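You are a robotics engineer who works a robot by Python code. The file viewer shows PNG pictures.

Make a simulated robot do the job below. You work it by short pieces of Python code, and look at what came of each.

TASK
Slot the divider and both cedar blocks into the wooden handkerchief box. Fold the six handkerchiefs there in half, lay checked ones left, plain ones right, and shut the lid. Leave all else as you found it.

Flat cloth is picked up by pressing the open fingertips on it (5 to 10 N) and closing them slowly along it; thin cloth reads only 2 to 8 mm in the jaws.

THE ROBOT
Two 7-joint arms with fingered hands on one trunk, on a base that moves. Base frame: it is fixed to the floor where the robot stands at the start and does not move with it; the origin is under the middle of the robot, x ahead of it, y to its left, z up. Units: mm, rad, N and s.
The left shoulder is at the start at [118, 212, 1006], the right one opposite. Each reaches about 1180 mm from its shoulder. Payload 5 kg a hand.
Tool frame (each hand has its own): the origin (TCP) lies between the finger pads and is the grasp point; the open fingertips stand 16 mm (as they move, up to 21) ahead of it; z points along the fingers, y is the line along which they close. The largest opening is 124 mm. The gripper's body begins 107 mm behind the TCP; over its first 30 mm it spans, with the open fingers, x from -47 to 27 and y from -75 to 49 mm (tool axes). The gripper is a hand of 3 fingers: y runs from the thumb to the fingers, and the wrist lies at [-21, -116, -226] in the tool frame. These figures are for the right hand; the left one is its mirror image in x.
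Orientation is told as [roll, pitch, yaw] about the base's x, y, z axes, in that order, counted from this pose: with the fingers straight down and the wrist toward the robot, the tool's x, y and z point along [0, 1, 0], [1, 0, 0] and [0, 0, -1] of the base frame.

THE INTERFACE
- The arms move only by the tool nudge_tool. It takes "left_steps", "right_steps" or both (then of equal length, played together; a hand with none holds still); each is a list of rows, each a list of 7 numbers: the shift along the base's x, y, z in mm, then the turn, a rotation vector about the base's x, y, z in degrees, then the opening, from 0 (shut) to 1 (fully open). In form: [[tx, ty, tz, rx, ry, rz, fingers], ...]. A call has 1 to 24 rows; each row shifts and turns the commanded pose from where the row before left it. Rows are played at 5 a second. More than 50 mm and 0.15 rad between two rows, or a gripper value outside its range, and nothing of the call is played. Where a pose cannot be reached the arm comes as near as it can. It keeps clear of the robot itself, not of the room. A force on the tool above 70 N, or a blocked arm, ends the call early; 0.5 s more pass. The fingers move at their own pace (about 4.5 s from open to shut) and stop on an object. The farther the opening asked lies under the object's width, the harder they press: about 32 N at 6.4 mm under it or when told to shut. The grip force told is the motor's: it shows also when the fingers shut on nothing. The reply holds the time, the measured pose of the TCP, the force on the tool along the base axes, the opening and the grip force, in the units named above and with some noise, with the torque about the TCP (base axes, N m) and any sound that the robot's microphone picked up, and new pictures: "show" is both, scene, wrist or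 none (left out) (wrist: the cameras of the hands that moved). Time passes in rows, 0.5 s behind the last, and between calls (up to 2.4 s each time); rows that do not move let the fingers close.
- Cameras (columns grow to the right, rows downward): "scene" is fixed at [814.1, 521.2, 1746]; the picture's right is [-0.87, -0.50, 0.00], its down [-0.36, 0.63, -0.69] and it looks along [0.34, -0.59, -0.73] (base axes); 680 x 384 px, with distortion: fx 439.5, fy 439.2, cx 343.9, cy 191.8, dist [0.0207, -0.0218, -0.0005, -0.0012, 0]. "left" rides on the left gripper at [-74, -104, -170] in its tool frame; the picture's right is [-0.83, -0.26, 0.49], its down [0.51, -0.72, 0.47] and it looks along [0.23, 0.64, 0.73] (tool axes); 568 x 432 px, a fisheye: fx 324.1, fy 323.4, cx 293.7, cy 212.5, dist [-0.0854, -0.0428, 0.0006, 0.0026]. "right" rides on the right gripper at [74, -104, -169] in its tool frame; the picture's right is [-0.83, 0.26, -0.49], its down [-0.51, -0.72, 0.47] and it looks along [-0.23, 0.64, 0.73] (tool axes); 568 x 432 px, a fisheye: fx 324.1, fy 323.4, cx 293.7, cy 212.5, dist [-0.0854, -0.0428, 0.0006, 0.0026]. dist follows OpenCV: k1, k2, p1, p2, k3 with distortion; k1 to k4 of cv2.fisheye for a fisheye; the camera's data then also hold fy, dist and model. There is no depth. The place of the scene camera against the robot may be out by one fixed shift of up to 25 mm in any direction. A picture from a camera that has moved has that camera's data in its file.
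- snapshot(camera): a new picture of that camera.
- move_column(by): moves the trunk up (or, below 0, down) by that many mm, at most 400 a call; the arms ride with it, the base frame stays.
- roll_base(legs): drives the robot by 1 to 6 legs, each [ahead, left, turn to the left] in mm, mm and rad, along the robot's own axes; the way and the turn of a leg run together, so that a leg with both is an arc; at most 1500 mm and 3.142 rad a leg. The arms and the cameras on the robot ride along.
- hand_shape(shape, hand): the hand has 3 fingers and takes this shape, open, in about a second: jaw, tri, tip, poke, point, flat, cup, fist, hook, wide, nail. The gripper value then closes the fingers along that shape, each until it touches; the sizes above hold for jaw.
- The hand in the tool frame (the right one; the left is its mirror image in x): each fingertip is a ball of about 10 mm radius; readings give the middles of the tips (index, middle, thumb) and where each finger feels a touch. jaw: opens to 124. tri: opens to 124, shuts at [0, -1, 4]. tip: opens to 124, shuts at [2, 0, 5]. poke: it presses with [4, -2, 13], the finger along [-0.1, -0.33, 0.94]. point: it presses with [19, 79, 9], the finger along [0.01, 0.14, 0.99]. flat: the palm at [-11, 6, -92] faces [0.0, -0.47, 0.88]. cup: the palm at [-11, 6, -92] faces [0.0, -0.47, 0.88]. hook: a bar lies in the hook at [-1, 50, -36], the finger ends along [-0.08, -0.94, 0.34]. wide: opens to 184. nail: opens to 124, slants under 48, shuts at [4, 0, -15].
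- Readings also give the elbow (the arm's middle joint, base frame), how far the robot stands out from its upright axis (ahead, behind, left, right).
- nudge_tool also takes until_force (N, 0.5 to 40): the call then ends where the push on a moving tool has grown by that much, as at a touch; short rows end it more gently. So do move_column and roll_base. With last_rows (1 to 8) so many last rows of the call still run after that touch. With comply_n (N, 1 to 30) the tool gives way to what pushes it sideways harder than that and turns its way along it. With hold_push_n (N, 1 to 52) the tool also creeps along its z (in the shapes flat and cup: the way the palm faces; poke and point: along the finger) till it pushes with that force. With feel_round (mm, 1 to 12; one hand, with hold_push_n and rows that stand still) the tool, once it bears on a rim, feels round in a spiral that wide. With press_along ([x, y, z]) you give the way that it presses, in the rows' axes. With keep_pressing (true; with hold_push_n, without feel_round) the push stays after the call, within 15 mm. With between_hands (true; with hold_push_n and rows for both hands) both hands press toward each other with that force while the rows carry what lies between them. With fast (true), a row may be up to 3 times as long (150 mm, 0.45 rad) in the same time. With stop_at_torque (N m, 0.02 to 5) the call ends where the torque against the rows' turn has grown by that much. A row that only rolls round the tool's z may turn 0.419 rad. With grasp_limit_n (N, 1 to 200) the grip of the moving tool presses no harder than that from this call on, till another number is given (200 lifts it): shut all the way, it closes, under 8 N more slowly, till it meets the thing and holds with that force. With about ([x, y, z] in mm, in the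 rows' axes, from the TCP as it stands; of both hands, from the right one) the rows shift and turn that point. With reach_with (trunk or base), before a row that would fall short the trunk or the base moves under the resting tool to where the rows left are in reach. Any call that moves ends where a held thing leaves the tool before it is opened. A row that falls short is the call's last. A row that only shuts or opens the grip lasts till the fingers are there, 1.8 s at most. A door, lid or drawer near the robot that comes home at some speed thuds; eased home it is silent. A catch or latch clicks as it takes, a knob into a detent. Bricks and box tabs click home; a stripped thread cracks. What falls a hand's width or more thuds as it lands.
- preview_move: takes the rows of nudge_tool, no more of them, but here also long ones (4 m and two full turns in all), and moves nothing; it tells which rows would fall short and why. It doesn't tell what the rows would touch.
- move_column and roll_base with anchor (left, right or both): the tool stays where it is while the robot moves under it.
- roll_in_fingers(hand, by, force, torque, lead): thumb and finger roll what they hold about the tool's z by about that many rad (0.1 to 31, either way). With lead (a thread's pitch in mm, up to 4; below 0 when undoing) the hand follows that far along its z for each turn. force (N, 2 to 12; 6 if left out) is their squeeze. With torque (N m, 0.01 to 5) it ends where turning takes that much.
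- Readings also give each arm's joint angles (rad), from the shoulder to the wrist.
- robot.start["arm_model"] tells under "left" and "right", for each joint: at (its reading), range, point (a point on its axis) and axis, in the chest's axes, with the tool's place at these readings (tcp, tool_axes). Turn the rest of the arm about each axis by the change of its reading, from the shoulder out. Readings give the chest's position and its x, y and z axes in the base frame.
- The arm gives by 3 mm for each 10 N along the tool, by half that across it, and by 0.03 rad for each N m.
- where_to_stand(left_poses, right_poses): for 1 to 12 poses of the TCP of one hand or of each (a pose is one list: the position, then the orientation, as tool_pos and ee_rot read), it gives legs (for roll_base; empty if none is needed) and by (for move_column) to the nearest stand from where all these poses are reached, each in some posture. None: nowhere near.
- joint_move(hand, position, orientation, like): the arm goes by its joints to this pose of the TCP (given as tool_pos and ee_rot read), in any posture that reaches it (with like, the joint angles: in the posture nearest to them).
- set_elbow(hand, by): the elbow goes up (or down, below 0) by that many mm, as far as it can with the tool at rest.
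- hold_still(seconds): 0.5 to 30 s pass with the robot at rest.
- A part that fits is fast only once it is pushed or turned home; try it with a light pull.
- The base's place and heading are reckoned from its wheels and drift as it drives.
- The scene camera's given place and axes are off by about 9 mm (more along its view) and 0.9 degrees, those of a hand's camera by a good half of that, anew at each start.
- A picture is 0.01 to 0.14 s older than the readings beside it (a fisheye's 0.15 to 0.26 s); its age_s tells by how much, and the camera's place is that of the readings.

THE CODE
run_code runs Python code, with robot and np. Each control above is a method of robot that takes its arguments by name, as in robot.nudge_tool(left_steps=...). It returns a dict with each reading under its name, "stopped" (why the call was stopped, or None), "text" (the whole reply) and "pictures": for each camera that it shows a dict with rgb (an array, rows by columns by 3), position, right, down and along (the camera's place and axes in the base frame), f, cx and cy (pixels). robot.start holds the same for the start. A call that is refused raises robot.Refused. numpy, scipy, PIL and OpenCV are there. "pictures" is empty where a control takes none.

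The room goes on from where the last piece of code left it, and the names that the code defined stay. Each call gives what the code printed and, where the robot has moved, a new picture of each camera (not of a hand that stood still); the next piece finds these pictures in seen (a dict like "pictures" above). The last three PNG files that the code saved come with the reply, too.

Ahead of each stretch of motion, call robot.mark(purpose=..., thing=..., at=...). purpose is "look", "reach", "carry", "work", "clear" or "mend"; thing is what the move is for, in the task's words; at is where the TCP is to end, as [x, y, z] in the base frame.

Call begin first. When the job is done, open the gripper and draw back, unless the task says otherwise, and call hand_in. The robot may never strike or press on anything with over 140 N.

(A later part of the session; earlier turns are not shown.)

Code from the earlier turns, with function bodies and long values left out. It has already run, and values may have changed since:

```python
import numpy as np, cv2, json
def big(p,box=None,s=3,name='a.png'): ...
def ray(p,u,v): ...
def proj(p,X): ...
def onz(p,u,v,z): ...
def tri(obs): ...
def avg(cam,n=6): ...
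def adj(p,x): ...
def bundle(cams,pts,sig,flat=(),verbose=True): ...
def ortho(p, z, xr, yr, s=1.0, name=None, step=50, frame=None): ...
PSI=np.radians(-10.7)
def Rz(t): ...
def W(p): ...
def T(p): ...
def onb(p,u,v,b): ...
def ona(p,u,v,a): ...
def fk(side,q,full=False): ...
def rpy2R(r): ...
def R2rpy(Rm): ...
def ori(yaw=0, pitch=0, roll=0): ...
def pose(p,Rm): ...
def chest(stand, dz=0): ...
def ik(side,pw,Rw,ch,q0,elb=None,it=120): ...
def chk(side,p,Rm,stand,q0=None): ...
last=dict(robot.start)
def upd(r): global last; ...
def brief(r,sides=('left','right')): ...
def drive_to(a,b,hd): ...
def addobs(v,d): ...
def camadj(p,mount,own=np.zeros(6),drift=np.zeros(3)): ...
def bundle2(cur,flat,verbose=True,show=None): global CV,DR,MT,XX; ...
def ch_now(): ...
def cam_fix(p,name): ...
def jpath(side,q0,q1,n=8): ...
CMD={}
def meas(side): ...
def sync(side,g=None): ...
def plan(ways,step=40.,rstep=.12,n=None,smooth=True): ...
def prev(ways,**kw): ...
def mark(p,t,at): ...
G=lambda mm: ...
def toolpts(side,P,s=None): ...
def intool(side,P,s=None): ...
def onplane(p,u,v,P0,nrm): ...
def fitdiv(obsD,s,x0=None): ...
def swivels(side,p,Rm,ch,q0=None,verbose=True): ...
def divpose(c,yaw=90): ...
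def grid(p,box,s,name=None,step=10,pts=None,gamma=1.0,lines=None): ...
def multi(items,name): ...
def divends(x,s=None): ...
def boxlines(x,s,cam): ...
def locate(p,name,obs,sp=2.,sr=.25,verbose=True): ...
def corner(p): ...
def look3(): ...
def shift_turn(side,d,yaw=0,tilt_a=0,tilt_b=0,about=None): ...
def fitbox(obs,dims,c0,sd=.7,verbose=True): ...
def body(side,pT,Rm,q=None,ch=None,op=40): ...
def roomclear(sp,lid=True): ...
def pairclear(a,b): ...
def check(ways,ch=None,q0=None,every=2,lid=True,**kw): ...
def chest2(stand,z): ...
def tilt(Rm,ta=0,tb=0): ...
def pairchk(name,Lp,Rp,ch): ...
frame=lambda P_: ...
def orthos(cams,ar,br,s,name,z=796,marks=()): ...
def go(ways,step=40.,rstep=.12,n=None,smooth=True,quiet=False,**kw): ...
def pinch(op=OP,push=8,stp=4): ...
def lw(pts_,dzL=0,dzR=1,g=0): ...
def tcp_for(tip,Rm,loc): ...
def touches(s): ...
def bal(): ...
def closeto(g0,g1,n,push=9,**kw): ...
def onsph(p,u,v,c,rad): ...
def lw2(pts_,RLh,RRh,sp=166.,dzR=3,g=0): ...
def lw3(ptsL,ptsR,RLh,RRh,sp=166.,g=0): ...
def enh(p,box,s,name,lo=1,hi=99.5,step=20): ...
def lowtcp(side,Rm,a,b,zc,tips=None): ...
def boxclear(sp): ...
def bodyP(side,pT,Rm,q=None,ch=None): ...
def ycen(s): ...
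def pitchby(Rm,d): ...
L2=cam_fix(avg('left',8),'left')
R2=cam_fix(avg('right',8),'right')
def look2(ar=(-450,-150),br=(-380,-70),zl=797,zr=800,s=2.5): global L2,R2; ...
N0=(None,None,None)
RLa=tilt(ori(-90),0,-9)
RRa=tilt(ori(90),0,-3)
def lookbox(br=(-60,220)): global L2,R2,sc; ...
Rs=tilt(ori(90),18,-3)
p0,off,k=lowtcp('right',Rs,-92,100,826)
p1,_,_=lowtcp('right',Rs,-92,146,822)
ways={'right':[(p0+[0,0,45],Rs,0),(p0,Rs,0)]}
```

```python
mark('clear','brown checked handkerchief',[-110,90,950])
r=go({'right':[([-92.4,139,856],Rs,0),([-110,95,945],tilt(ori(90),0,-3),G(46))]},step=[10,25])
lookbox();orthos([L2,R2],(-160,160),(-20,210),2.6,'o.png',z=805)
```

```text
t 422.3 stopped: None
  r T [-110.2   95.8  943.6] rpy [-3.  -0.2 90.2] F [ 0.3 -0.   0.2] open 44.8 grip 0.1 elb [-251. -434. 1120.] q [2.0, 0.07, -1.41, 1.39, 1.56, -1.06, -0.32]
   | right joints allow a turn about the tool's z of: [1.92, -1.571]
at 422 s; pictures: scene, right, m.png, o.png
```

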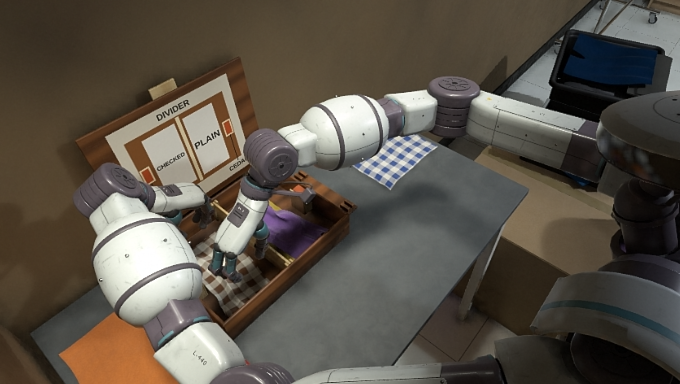

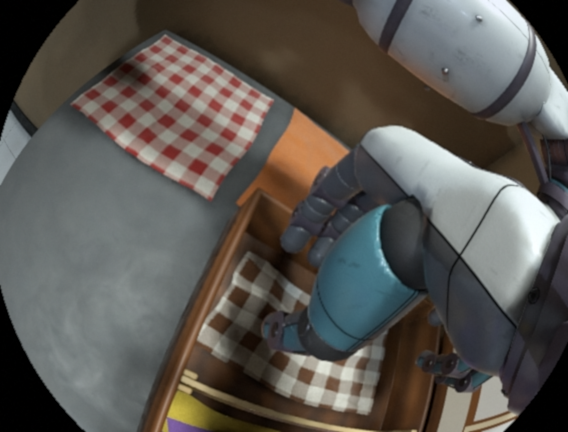

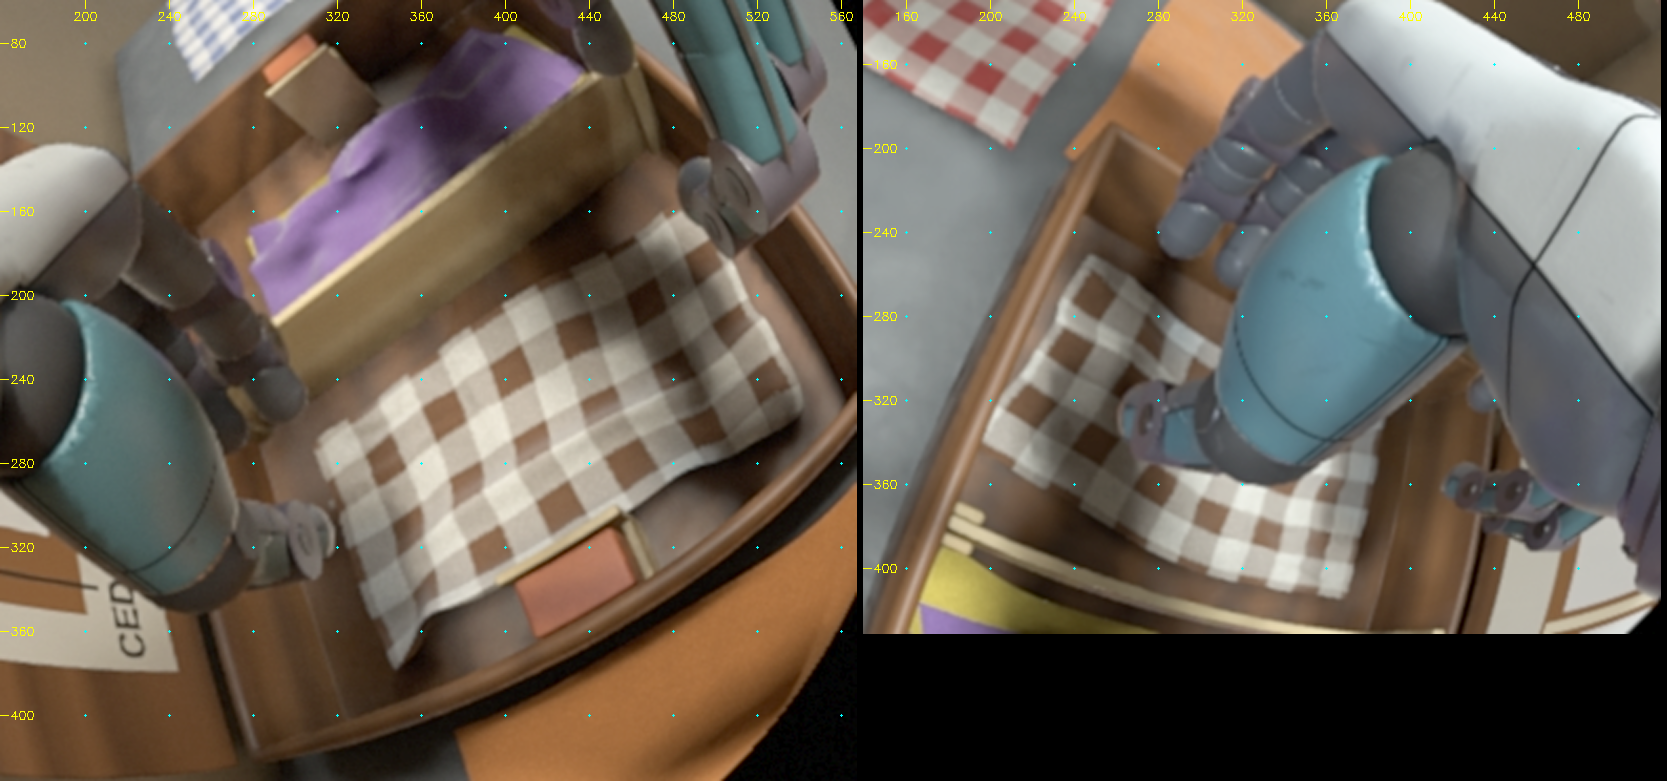

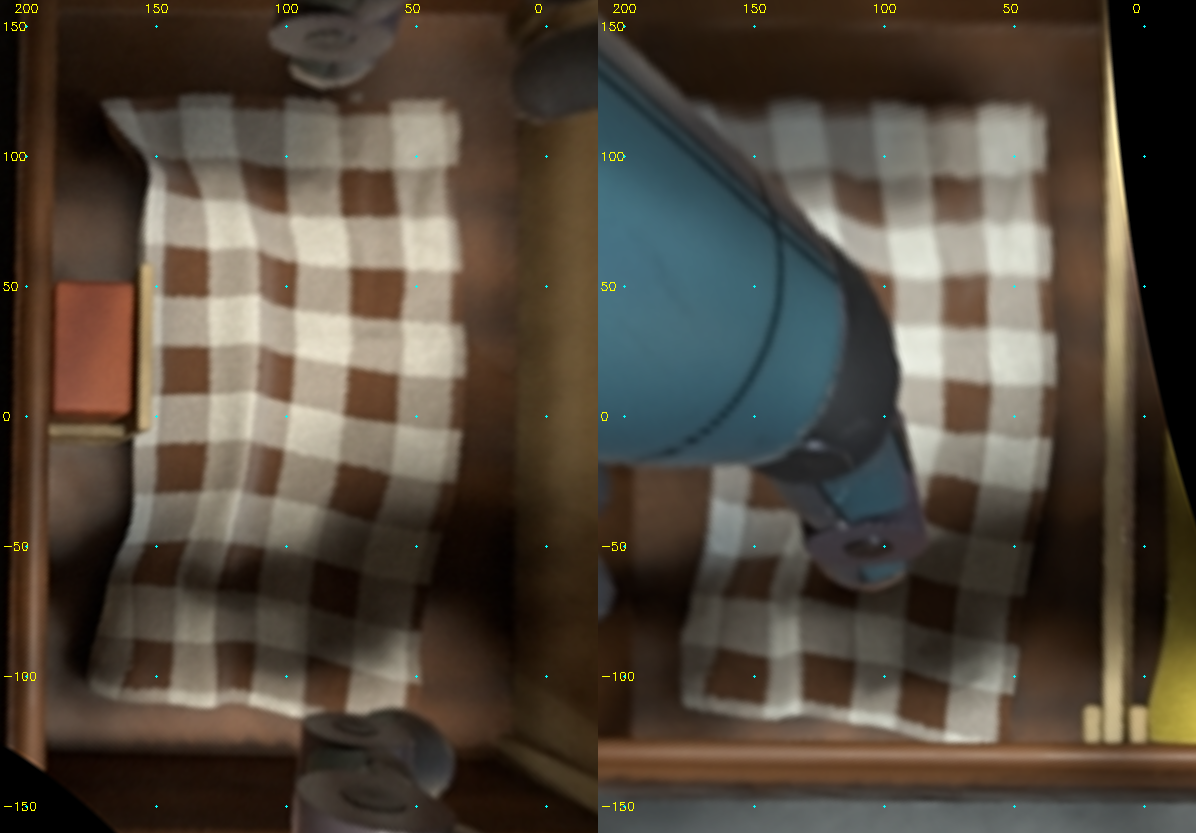

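```python
def bluechk(st,z=1184):
    c=chest2(st,z);print('stand',st,z)
    pairchk('gather0',([66,-480,813],tilt(ori(-90,4),0,-0)),([-102,-480,817],ori(90,-3.3)),c)
    pairchk('gather1',([66,-535,813],tilt(ori(-90,4),0,-0)),([-102,-535,817],ori(90,-3.3)),c)
    pairchk('lift',([66,-520,1000],tilt(ori(-90),0,-5)),([-102,-520,1003],ori(90)),c)
    pairchk('lay0',([80,60,1025],RLa),([-85,60,1028],RRa),c)
    pairchk('lay1',([80,135,830],RLa),([-85,135,833],RRa),c)
for st in [(-811,-228,0.6),(-770,-290,-8),(-740,-260,-5),(-720,-230,0),(-720,-300,0)]:
    bluechk(st)
```

```text
stand (-811, -228, 0.6) 1184
gather0 | gap | 88 | l q[1.8, -0.1, -1.2, 0.6, 1.7, -1.1, -1.0] elb[-279, -100, 1051] n16 {} | r q[1.6, 1.0, -1.1, 1.7, 1.8, -1.3, -1.0] elb[-460, -812, 1039] n18 {}
gather1 | gap | 88 | l q[1.9, -0.3, -1.2, 0.3, 1.7, -1.1, -1.2] elb[-297, -190, 1083] n12 {} | r q[1.6, 1.0, -1.1, 1.6, 1.8, -1.3, -1.1] elb[-481, -829, 1047] n18 {}
lift | gap | 76 | l q[2.1, -0.2, -1.2, 0.7, 1.6, -1.3, -0.9] elb[-268, -124, 1153] n15 {} | r q[1.8, 1.0, -1.0, 1.6, 1.9, -1.5, -0.9] elb[-459, -827, 1099] n16 {}
lay0 | gap | 54 | l q[2.0, 0.7, -1.0, 1.1, 1.8, -1.5, -1.2] elb[-350, 267, 1128] n16 {} | r q[2.0, 0.1, -1.2, 1.4, 1.5, -1.3, -0.4] elb[-253, -439, 1121] n18 {}
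lay1 | gap | 61 | l q[1.8, 0.7, -1.1, 0.9, 1.8, -1.4, -1.5] elb[-376, 280, 1053] n19 {} | r q[1.8, -0.0, -1.3, 1.2, 1.4, -1.0, -0.5] elb[-276, -375, 1034] n18 {}
stand (-770, -290, -8) 1184
gather0 | gap | 88 | l q[1.7, 0.3, -1.2, 1.2, 1.6, -1.1, -0.8] elb[-215, -26, 1013] n21 {} | r q[1.7, 0.7, -1.2, 1.7, 1.7, -1.3, -0.9] elb[-428, -856, 1017] n19 {}
gather1 | gap | 88 | l q[1.8, 0.2, -1.2, 1.1, 1.6, -1.1, -0.8] elb[-210, -75, 1017] n20 {} | r q[1.6, 0.8, -1.2, 1.7, 1.7, -1.3, -1.0] elb[-452, -878, 1023] n19 {}
lift | gap | 76 | l q[2.0, 0.3, -1.2, 1.2, 1.6, -1.3, -0.6] elb[-188, -61, 1112] n21 {} | r q[1.8, 0.8, -1.0, 1.7, 1.9, -1.5, -0.8] elb[-424, -876, 1085] n17 {}
lay0 | gap | 53 | l q[1.9, 1.0, -1.0, 1.3, 1.9, -1.5, -1.2] elb[-348, 267, 1121] n17 {} | r q[2.0, -0.2, -1.2, 1.2, 1.5, -1.2, -0.4] elb[-248, -446, 1134] n14 {}
lay1 | gap | 64 | l q[1.6, 1.1, -1.0, 1.1, 1.9, -1.4, -1.6] elb[-376, 278, 1064] n20 {} | r q[1.8, -0.3, -1.4, 1.0, 1.4, -1.0, -0.5] elb[-280, -374, 1046] n6 {}
stand (-740, -260, -5) 1184
gather0 | gap | 88 | l q[1.7, 0.3, -1.2, 1.2, 1.6, -1.1, -0.7] elb[-195, -8, 1010] n20 {} | r q[1.6, 0.9, -1.2, 1.8, 1.7, -1.2, -0.9] elb[-427, -858, 1027] n18 {}
gather1 | gap | 88 | l q[1.8, 0.1, -1.2, 1.1, 1.6, -1.1, -0.7] elb[-190, -59, 1016] n19 {} | r q[1.6, 1.0, -1.1, 1.8, 1.8, -1.3, -1.0] elb[-453, -877, 1036] n18 {}
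lift | gap | 76 | l q[2.0, 0.2, -1.2, 1.2, 1.5, -1.2, -0.5] elb[-168, -47, 1113] n20 {} | r q[1.8, 1.0, -1.0, 1.8, 1.9, -1.5, -0.8] elb[-426, -876, 1089] n17 {}
lay0 | gap | 66 | l q[1.8, 1.0, -1.0, 1.4, 1.9, -1.5, -1.2] elb[-335, 307, 1115] n17 {} | r q[2.0, -0.1, -1.2, 1.4, 1.5, -1.2, -0.2] elb[-203, -459, 1123] n16 {}
lay1 | gap | 69 | l q[1.6, 1.1, -1.0, 1.3, 1.9, -1.3, -1.5] elb[-371, 322, 1059] n20 {} | r q[1.8, -0.2, -1.4, 1.2, 1.3, -1.0, -0.3] elb[-229, -396, 1032] n16 {}
stand (-720, -230, 0) 1184
gather0 | gap | 88 | l q[1.8, 0.1, -1.3, 1.1, 1.6, -1.1, -0.7] elb[-190, -4, 1012] n18 {} | r q[1.5, 1.1, -1.1, 1.9, 1.8, -1.2, -0.9] elb[-430, -855, 1052] n19 {}
gather1 | gap | 88 | l q[1.8, -0.0, -1.3, 1.0, 1.6, -1.1, -0.7] elb[-189, -58, 1019] n17 {} | r q[1.5, 1.2, -1.1, 1.9, 1.8, -1.2, -1.0] elb[-457, -871, 1064] n19 {}
lift | gap | 76 | l q[2.0, 0.0, -1.2, 1.2, 1.5, -1.2, -0.5] elb[-166, -43, 1119] n17 {} | r q[1.7, 1.2, -0.9, 1.9, 2.0, -1.4, -0.9] elb[-436, -870, 1106] n17 {}
lay0 | gap | 69 | l q[1.9, 0.9, -1.0, 1.4, 1.9, -1.5, -1.1] elb[-323, 335, 1110] n18 {} | r q[2.0, 0.1, -1.2, 1.6, 1.5, -1.3, -0.1] elb[-166, -466, 1113] n19 {}
lay1 | gap | 69 | l q[1.6, 1.0, -1.0, 1.3, 1.9, -1.3, -1.4] elb[-365, 353, 1047] n19 {} | r q[1.8, 0.0, -1.4, 1.4, 1.3, -1.0, -0.2] elb[-188, -408, 1022] n20 {}
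stand (-720, -300, 0) 1184
gather0 | gap | 88 | l q[1.7, 0.2, -1.2, 1.3, 1.6, -1.1, -0.7] elb[-199, -11, 1006] n20 {} | r q[1.6, 1.0, -1.1, 1.9, 1.7, -1.2, -0.8] elb[-392, -898, 1036] n19 {}
gather1 | gap | 88 | l q[1.8, 0.1, -1.3, 1.2, 1.6, -1.1, -0.7] elb[-191, -60, 1011] n19 {} | r q[1.5, 1.1, -1.1, 1.9, 1.7, -1.2, -0.9] elb[-422, -920, 1048] n19 {}
lift | gap | 76 | l q[2.0, 0.2, -1.2, 1.3, 1.6, -1.3, -0.5] elb[-168, -48, 1109] n19 {} | r q[1.7, 1.1, -1.0, 1.9, 1.9, -1.4, -0.7] elb[-396, -917, 1096] n17 {}
lay0 | gap | 57 | l q[1.9, 0.9, -1.0, 1.4, 1.9, -1.5, -1.2] elb[-342, 282, 1114] n16 {} | r q[2.0, -0.0, -1.2, 1.5, 1.4, -1.2, -0.2] elb[-166, -469, 1122] n18 {}
lay1 | gap | 65 | l q[1.6, 1.0, -1.0, 1.2, 1.9, -1.4, -1.5] elb[-375, 292, 1053] n19 {} | r q[1.8, -0.1, -1.4, 1.3, 1.3, -1.0, -0.2] elb[-196, -406, 1031] n17 {}
at 422 s; pictures: none, as the robot has not moved
```

```python
def base_T():
    x,y,h=last['robot x, y, heading'];p=T([x,y,0]);return np.array([p[0],p[1],np.degrees(h-PSI)])
def predrive(pT,Rm,st):
    b0=base_T();d=np.radians(b0[2]-st[2]);v=Rz(d)@np.array([pT[0]-st[0],pT[1]-st[1],0])
    return np.array([b0[0]+v[0],b0[1]+v[1],pT[2]]),Rz(d)@Rm
st=(-740,-260,-5)
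RLg=ori(-90,4);RRg=ori(90,-3.3)
pl,Rl=predrive([66,-508,885],RLg,st);pr,Rr=predrive([-102,-505,888],RRg,st);print(base_T(),pl,pr)
ways={'left':[([45,-120,950],tilt(ori(-90),0,-8),G(46)),([22,-300,935],tilt(Rl,0,-4),G(46)),(pl,Rl,G(46))],
      'right':[([-128,-130,953],ori(92),G(46)),([-146,-312,938],Rr,G(46)),(pr,Rr,G(46))]}
check(ways,step=40,every=2);prev(ways,step=40)
c=chest2(st,1184);pairchk('end',([66,-508,885],RLg),([-102,-505,888],RRg),c)
```

```text
[-811.4 -228.2    0.6] [  15.  -396.2  885. ] [-152.5 -409.6  888. ]
0 (68, 14, 7) l e0 elb[-369, 280, 1068] {} | r e0 elb[-252, -471, 1119] {}
2 (82, 11, 7) l e0 elb[-355, 261, 1063] {} | r e0 elb[-263, -541, 1115] {}
4 (80, 11, 7) l e0 elb[-338, 234, 1059] {} | r e0 elb[-283, -607, 1110] {}
6 (79, 11, 7) l e0 elb[-321, 203, 1054] {} | r e0 elb[-310, -665, 1108] {}
8 (78, 11, 7) l e0 elb[-307, 168, 1046] {} | r e0 elb[-343, -718, 1107] {}
10 (77, 11, 7) l e0 elb[-294, 129, 1038] {} | r e0 elb[-379, -762, 1107] {}
12 (83, 11, 7) l e0 elb[-283, 77, 1030] {} | r e0 elb[-421, -800, 1100] {}
13 (86, 11, 7) l e0 elb[-280, 49, 1023] {} | r e0 elb[-441, -815, 1095] {}
14 rows; every row is in reach
left fingertips at the last pose, as now bent (base frame): [[1258.0, -348.0, 882.0], [1283.0, -350.0, 882.0], [1271.0, -298.0, 880.0]]
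right fingertips at the last pose, as now bent (base frame): [[1096.0, -270.0, 880.0], [1120.0, -273.0, 880.0], [1099.0, -338.0, 885.0]]
end | gap | 86 | l q[1.8, 0.2, -1.2, 1.2, 1.6, -1.1, -0.6] elb[-182, -30, 1044] n19 {} | r q[1.7, 0.9, -1.1, 1.8, 1.8, -1.3, -0.9] elb[-431, -870, 1054] n17 {}
at 422 s; pictures: scene
```

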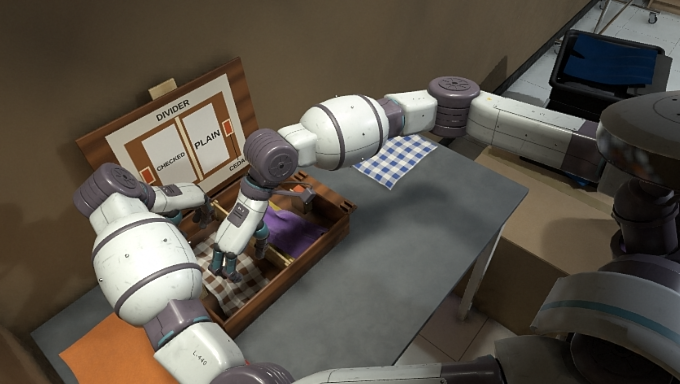

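```python
mark('reach','blue checked handkerchief',[66,-508,813])
r=go(ways,step=40,quiet=True)
r=drive_to(*st);sync('left',G(46));sync('right',G(46));brief(r);print(base_T())
look2(ar=(-180,150),br=(-680,-350),s=2.)
multi([(L2,(160,60,568,432),2.1,dict(step=40,gamma=.7)),(R2,(140,130,520,432),2.1,dict(step=40,gamma=.7))],'m.png')
```

```text
t 427.9 stopped: None
  l T [  63.2 -508.7  885.7] rpy [  0.2  -4.  -90.1] F [0.2 0.4 0. ] open 45.7 grip 0.0 elb [-187.  -38. 1022.] q [1.77, 0.19, -1.1, 1.21, 1.5, -1.2, -0.64]
  r T [-104.5 -504.1  887.6] rpy [ 0.   3.3 90.1] F [-0.   0.1  0.5] open 44.8 grip 0.1 elb [-430. -880. 1095.] q [1.82, 0.98, -1.29, 1.85, 1.86, -1.25, -0.88]
[-743.8 -258.7   -5.2]
at 428 s; pictures: scene, right, left, o.png, m.png
```

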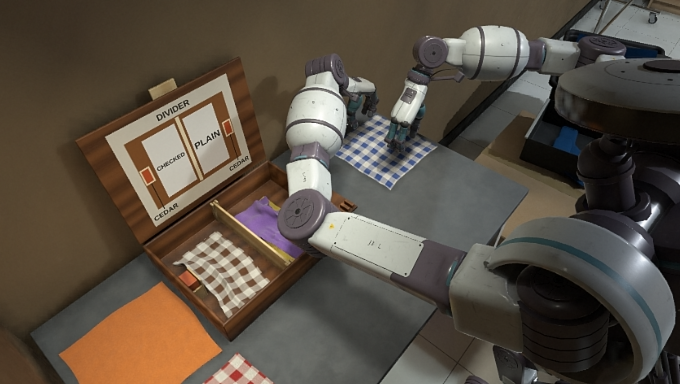

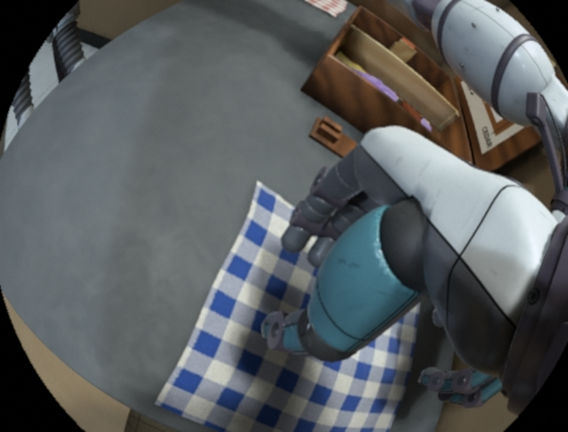

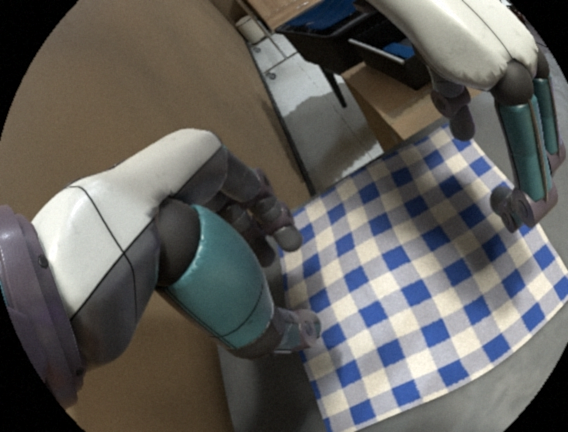

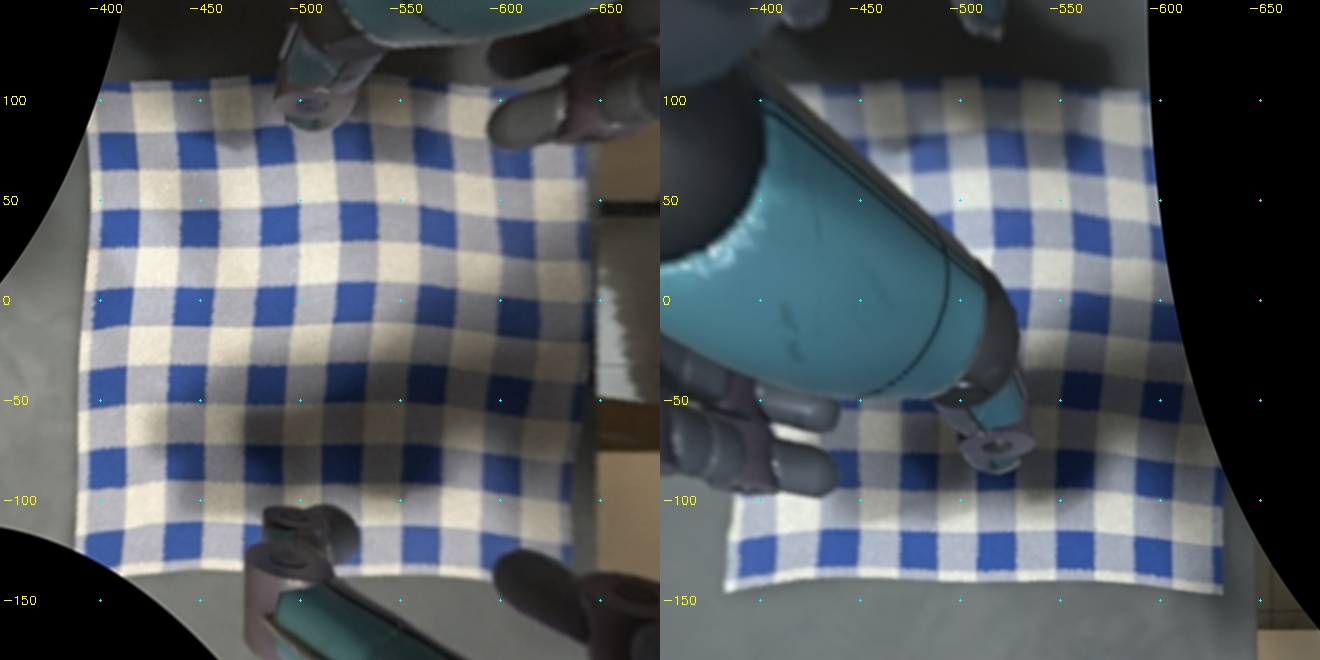

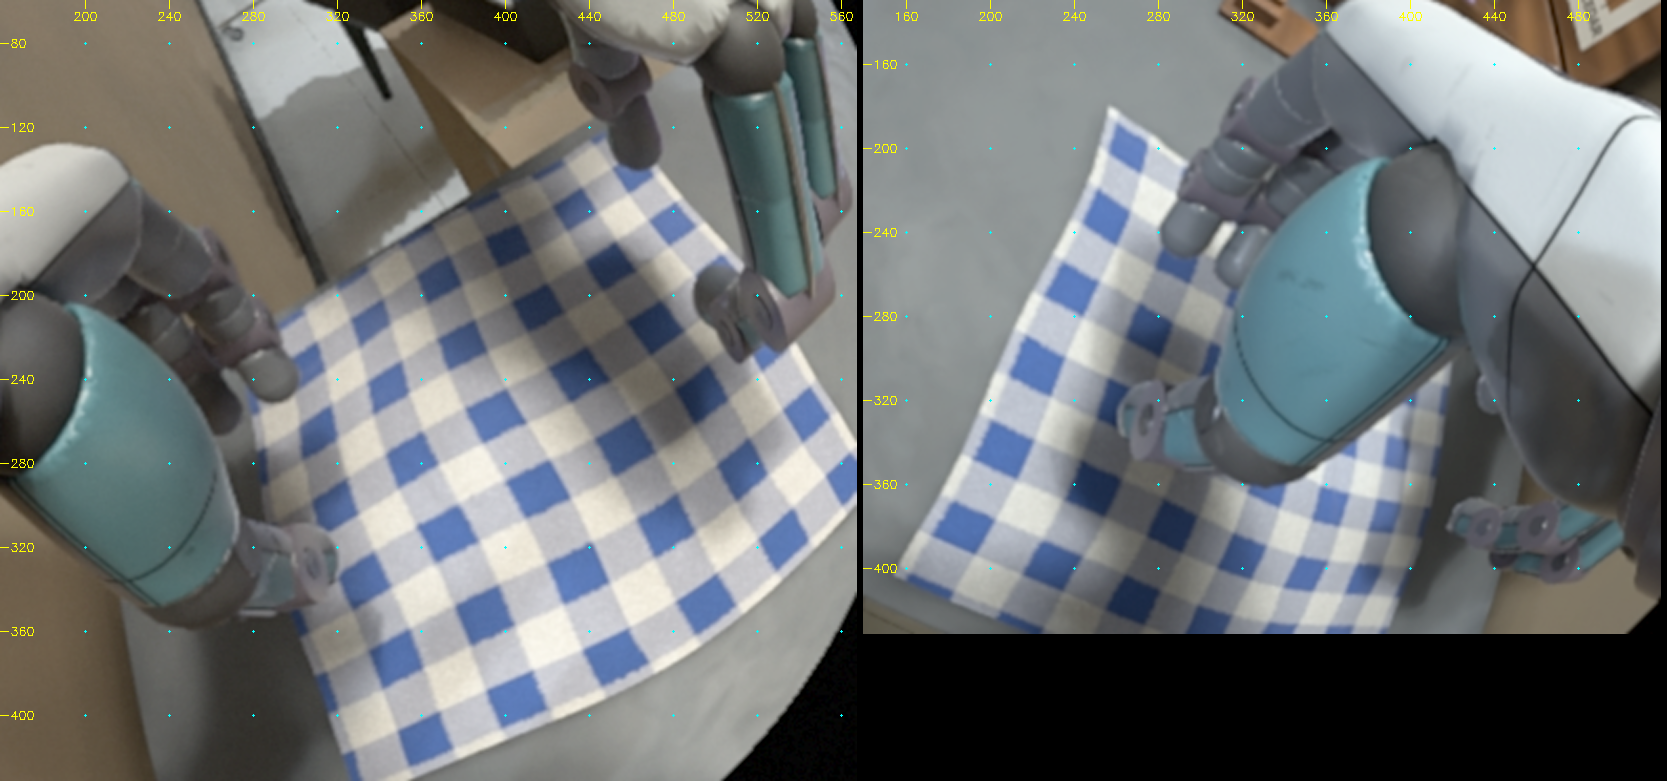

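```python
RLg=ori(-92,-3.3);RRg=ori(88,4)
mark('reach','blue checked handkerchief',[69,-520.5,815])
ways={'left':[([69,-520,840],RLg,G(46)),([69,-520.5,820],RLg,G(46))],'right':[([-97,-510,844],RRg,G(46)),([-97,-510,824],RRg,G(46))]}
r=go(ways,step=[15,7],quiet=True)
r=go({'left':[N0],'right':[N0]},n=[5],hold_push_n=7,press_along=[0,0,-1]);bal()
look2(ar=(-180,150),br=(-680,-350),s=2.)
```

```text
t 431.8 stopped: None
  l T [  69.6 -520.1  813.6] rpy [  0.    2.8 -91.8] F [1.7 0.4 5.6] open 45.8 grip 0.1 elb [-191.  -79. 1011.] q [1.75, 0.1, -1.16, 1.06, 1.44, -1.22, -0.71]
  r T [ -96.  -509.1  817.7] rpy [ 0.  -3.5 88. ] F [ 0.5 -1.   8. ] open 46.4 grip 0.0 elb [-448. -883. 1059.] q [1.68, 0.99, -1.28, 1.77, 1.91, -1.11, -1.03]
   | left_mean force: [1.09, 0.11, 3.24]
   | left_touch: [[-14.4, 34.6, 16.6], -, -]
   | right_mean force: [0.36, -0.44, 3.71]
   | right_touch: [-, -, [4.5, -39.6, 15.8]]
   | left joints allow a turn about the tool's z of: [0.698, -1.222]
   | right joints allow a turn about the tool's z of: [3.316, -2.094]
left F [ 1.6 -0.7 -5.6] load centre y 47 [True, False, False] open 45.8  [[-7.5, 32.4, 4.8], [15.6, 32.1, 4.4], [0.8, -34.3, 2.6]]
right F [-0.5 -0.5 -8. ] load centre y -44 [False, False, True] open 46.4  [[8.0, 33.4, 4.9], [-14.9, 31.5, 5.5], [0.1, -33.9, 4.7]]
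at 432 s; pictures: scene, right, left, m.png, o.png
```

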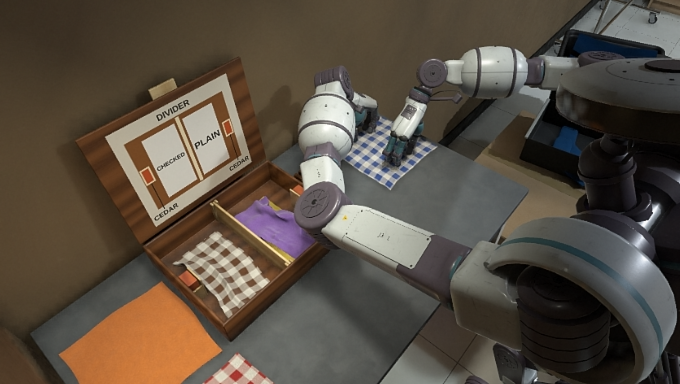

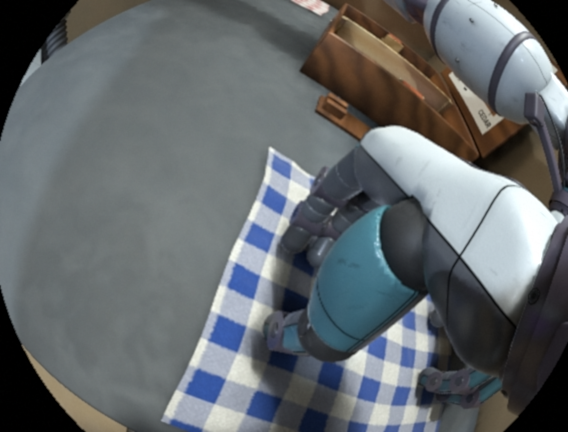

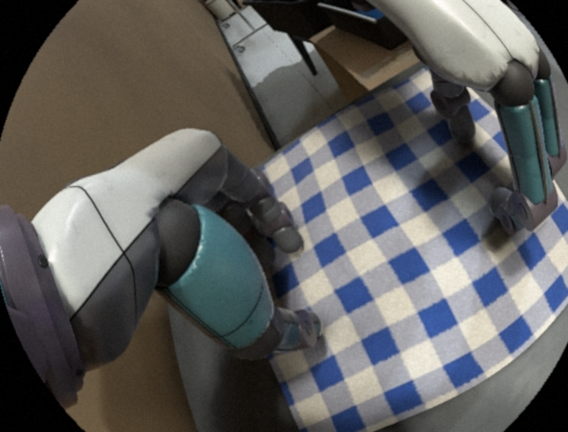

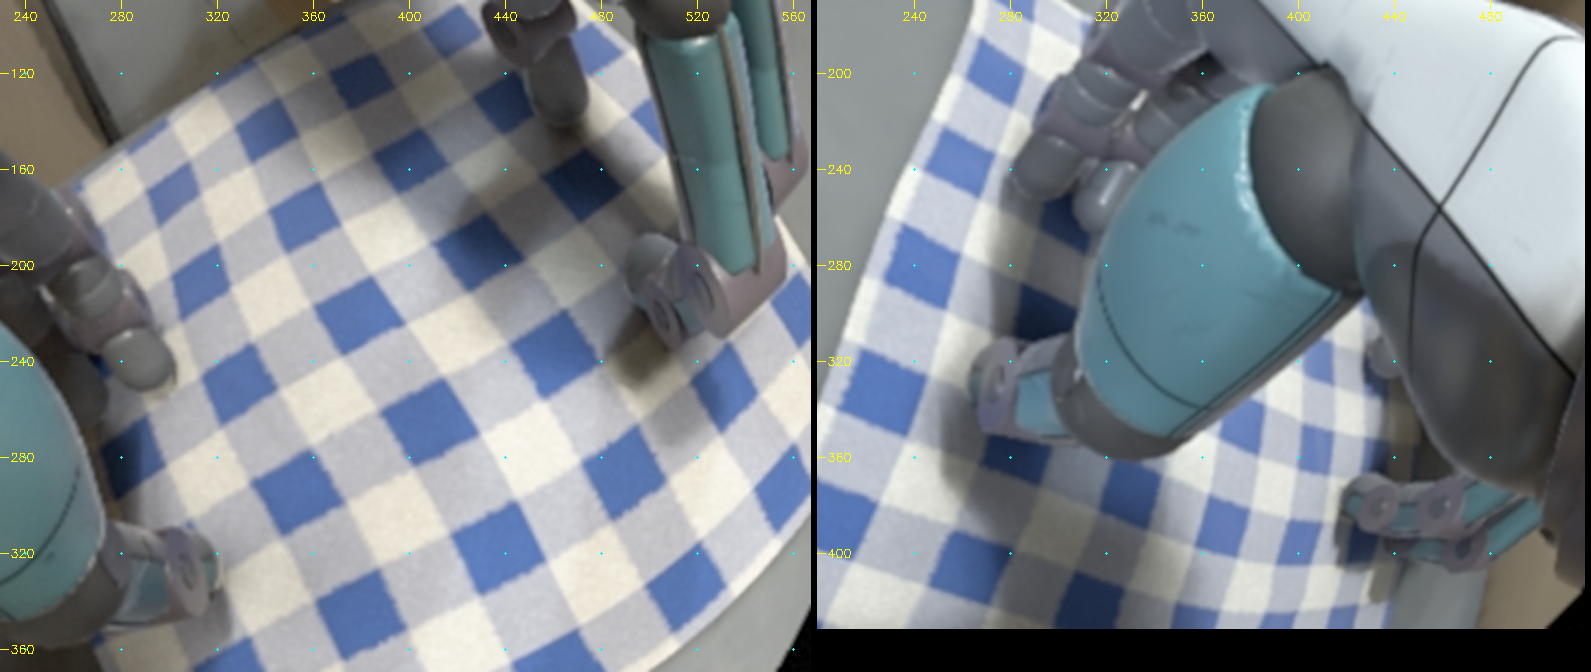

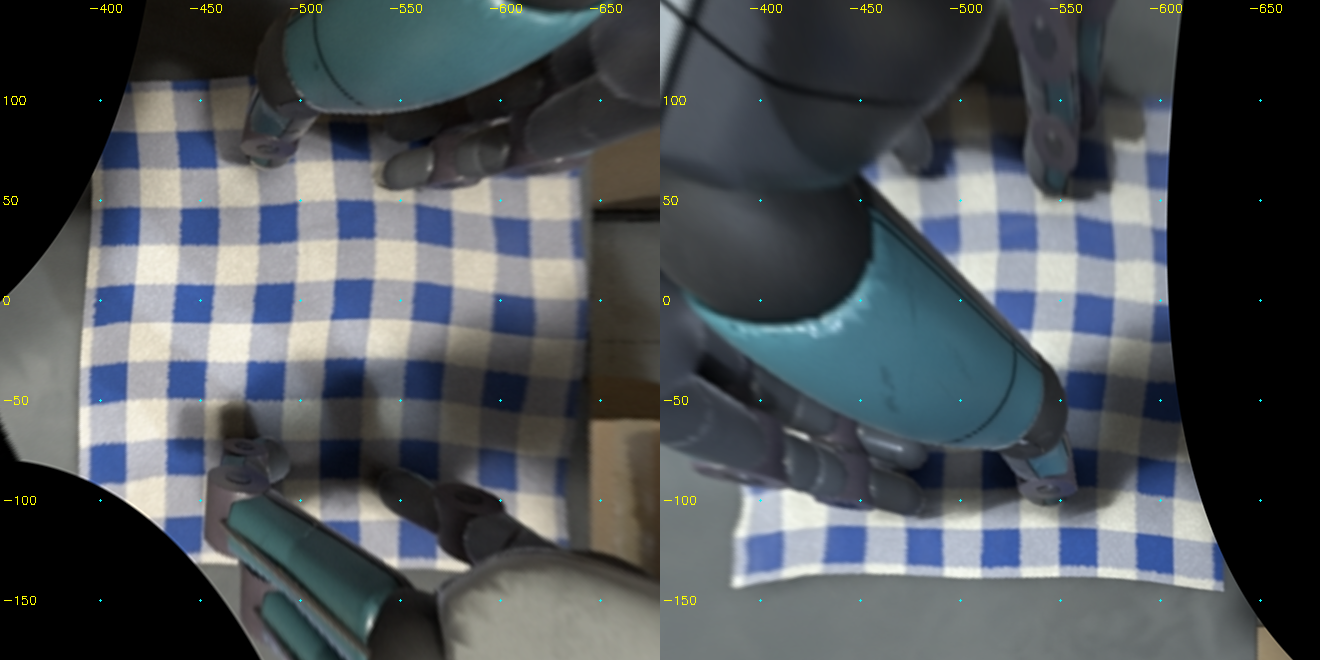

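```python
mark('work','blue checked handkerchief',[70,-476,814])
pL=T(CMD['left'][0]);pR=T(CMD['right'][0]);d=np.array([1.3,45,0])
r=go({'left':[(pL+d,None,None)],'right':[(pR+d,None,None)]},step=5,hold_push_n=7,press_along=[0,0,-1]);bal()
look2(ar=(-180,150),br=(-680,-350),s=2.)
```

```text
t 434.3 stopped: None
  l T [  70.8 -477.2  814.1] rpy [  0.    2.4 -91.8] F [ 0.1 -3.2  6.4] open 48.5 grip 0.1 elb [-193.  -39. 1002.] q [1.72, 0.19, -1.14, 1.14, 1.45, -1.24, -0.72]
  r T [ -95.4 -465.6  818. ] rpy [ 0.  -3.4 88. ] F [-0.4 -3.5  7.8] open 45.6 grip 0.0 elb [-427. -867. 1050.] q [1.68, 0.94, -1.28, 1.8, 1.86, -1.09, -0.94]
   | left_touch: [[-14.1, 39.2, 16.0], -, -]
   | right_touch: [-, -, [4.7, -39.6, 15.5]]
   | left joints allow a turn about the tool's z of: [0.873, -1.222]
   | right joints allow a turn about the tool's z of: [3.316, -2.094]
left F [ 0.2  3.  -6.5] load centre y 49 [True, False, False] open 48.5  [[-8.9, 36.6, 5.2], [15.0, 32.8, 4.9], [0.8, -34.3, 2.6]]
right F [ 0.2 -3.1 -8. ] load centre y -41 [False, False, True] open 45.6  [[8.0, 33.4, 4.9], [-14.9, 31.5, 5.5], [0.1, -33.9, 4.7]]
at 434 s; pictures: scene, right, left, m.png, o.png
```

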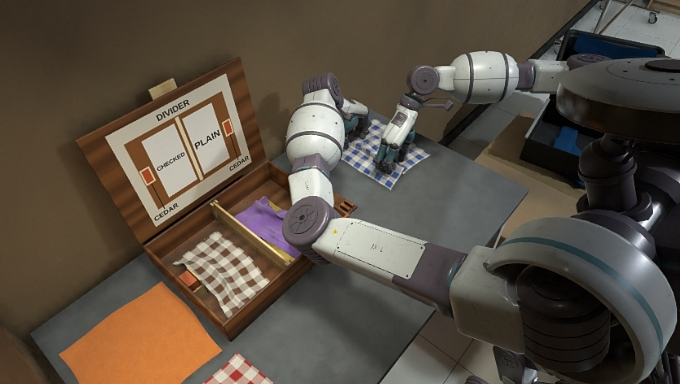

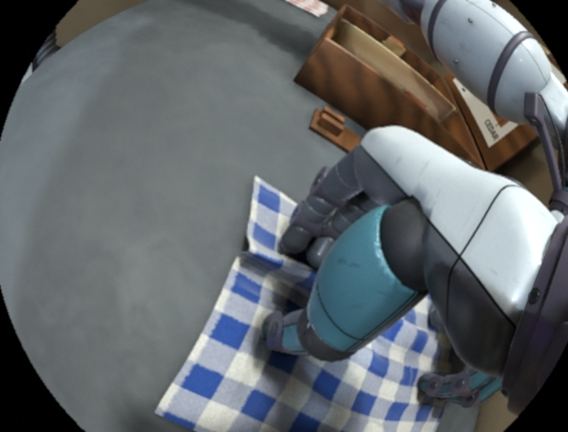

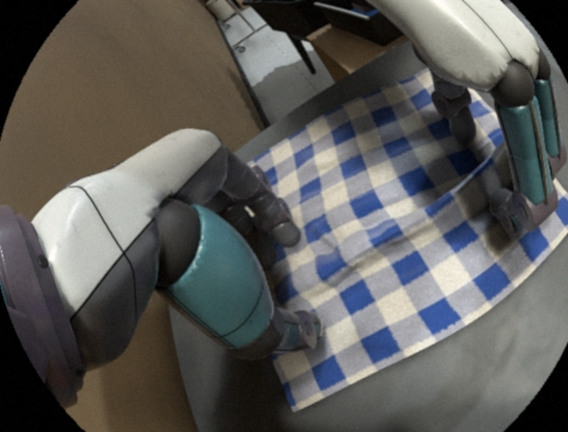

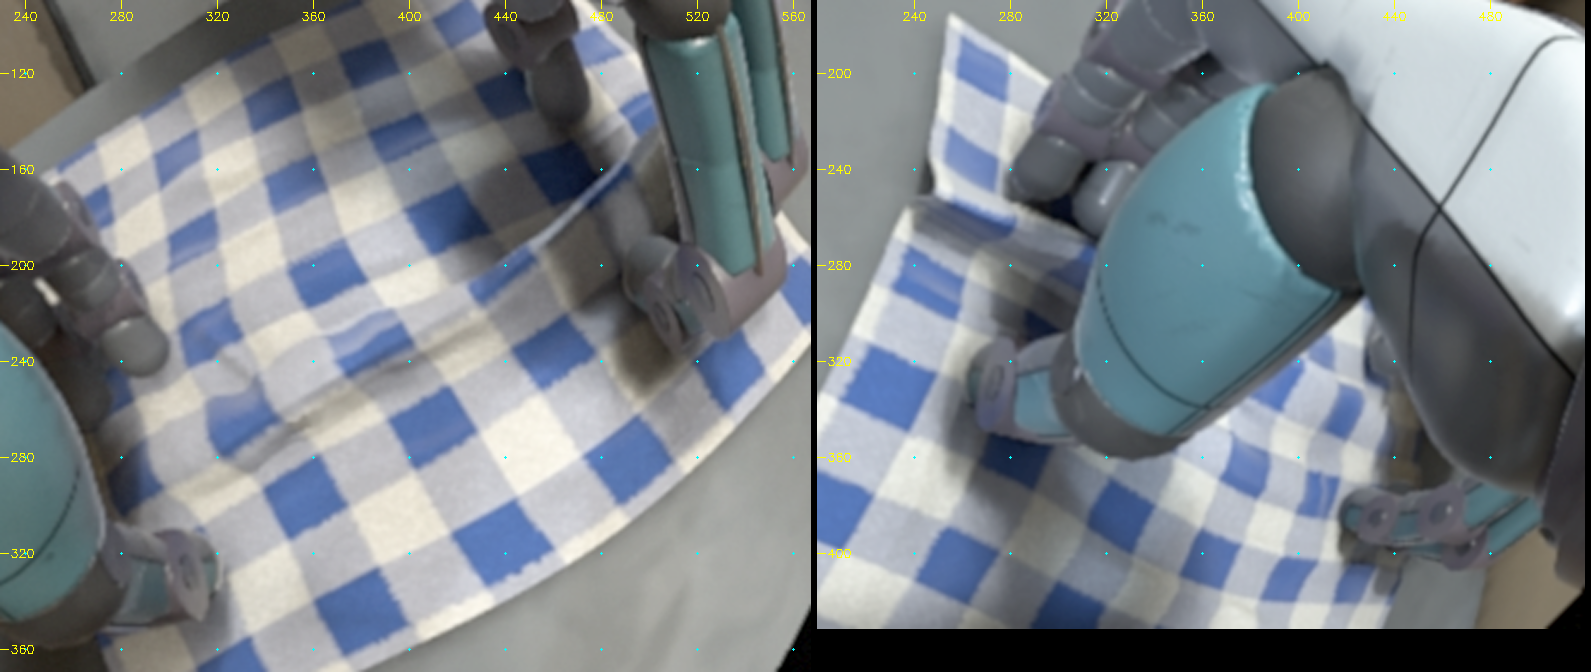

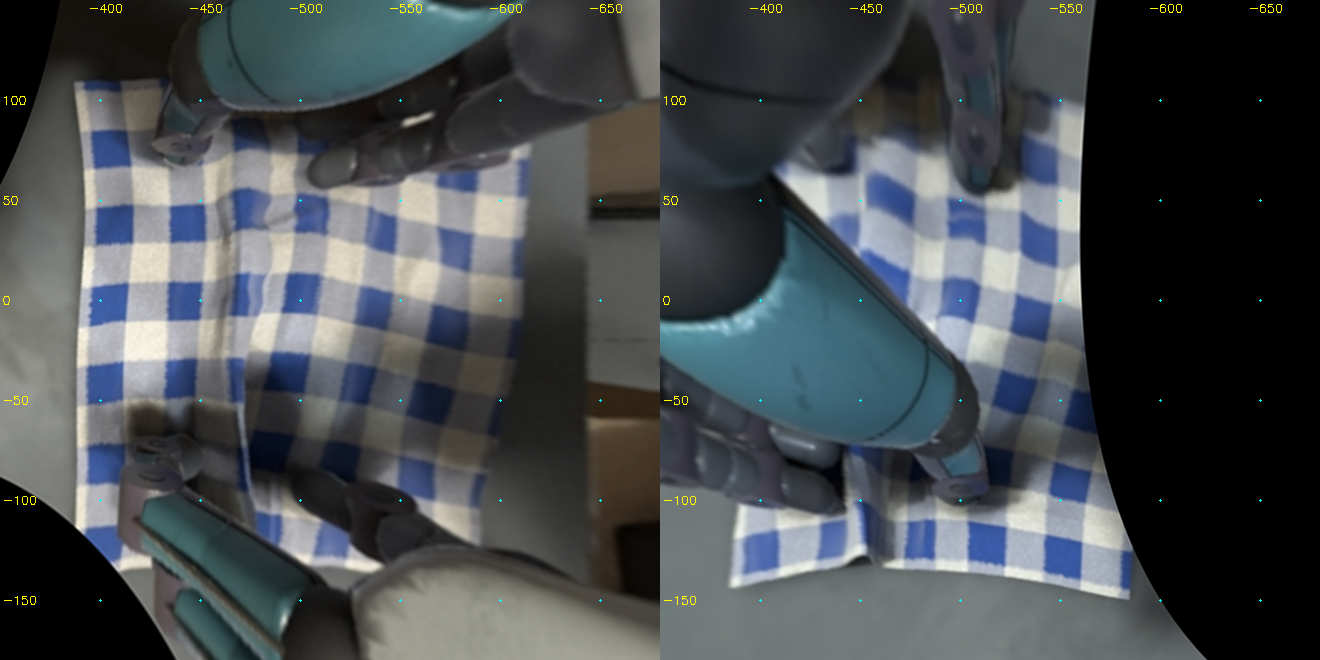

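```python
mark('mend','blue checked handkerchief',[69,-519,814])
pL=T(CMD['left'][0]);pR=T(CMD['right'][0])
r=go({'left':[(pL+[-1,-43,0],None,None)],'right':[(pR+[-1,-48,0],None,None)]},step=6,hold_push_n=7,press_along=[0,0,-1]);bal()
look2(ar=(-180,150),br=(-680,-350),s=2.)
```

```text
t 436.6 stopped: None
  l T [  70.6 -516.   814.1] rpy [  0.    2.8 -91.9] F [0.6 5.7 8.3] open 45.5 grip 0.1 elb [-192.  -79. 1007.] q [1.74, 0.1, -1.14, 1.06, 1.43, -1.23, -0.72]
  r T [ -96.5 -508.4  817.9] rpy [ 0.  -3.7 88.1] F [0.7 4.7 8.7] open 47.0 grip 0.0 elb [-449. -882. 1053.] q [1.66, 0.99, -1.24, 1.77, 1.9, -1.13, -1.03]
   | left_touch: [[-13.6, 33.7, 17.3], -, -]
   | right_touch: [-, -, [6.1, -38.2, 15.9]]
   | left joints allow a turn about the tool's z of: [0.698, -1.396]
   | right joints allow a turn about the tool's z of: [3.491, -2.094]
left F [ 0.5 -6.1 -8. ] load centre y 43 [True, False, False] open 45.5  [[-8.9, 32.2, 6.0], [15.6, 33.1, 4.8], [0.8, -34.3, 2.6]]
right F [-0.6  5.3 -8.4] load centre y -39 [False, False, True] open 47.0  [[8.0, 33.4, 4.9], [-14.9, 31.5, 5.5], [0.1, -33.9, 4.7]]
at 437 s; pictures: scene, right, left, m.png, o.png
```

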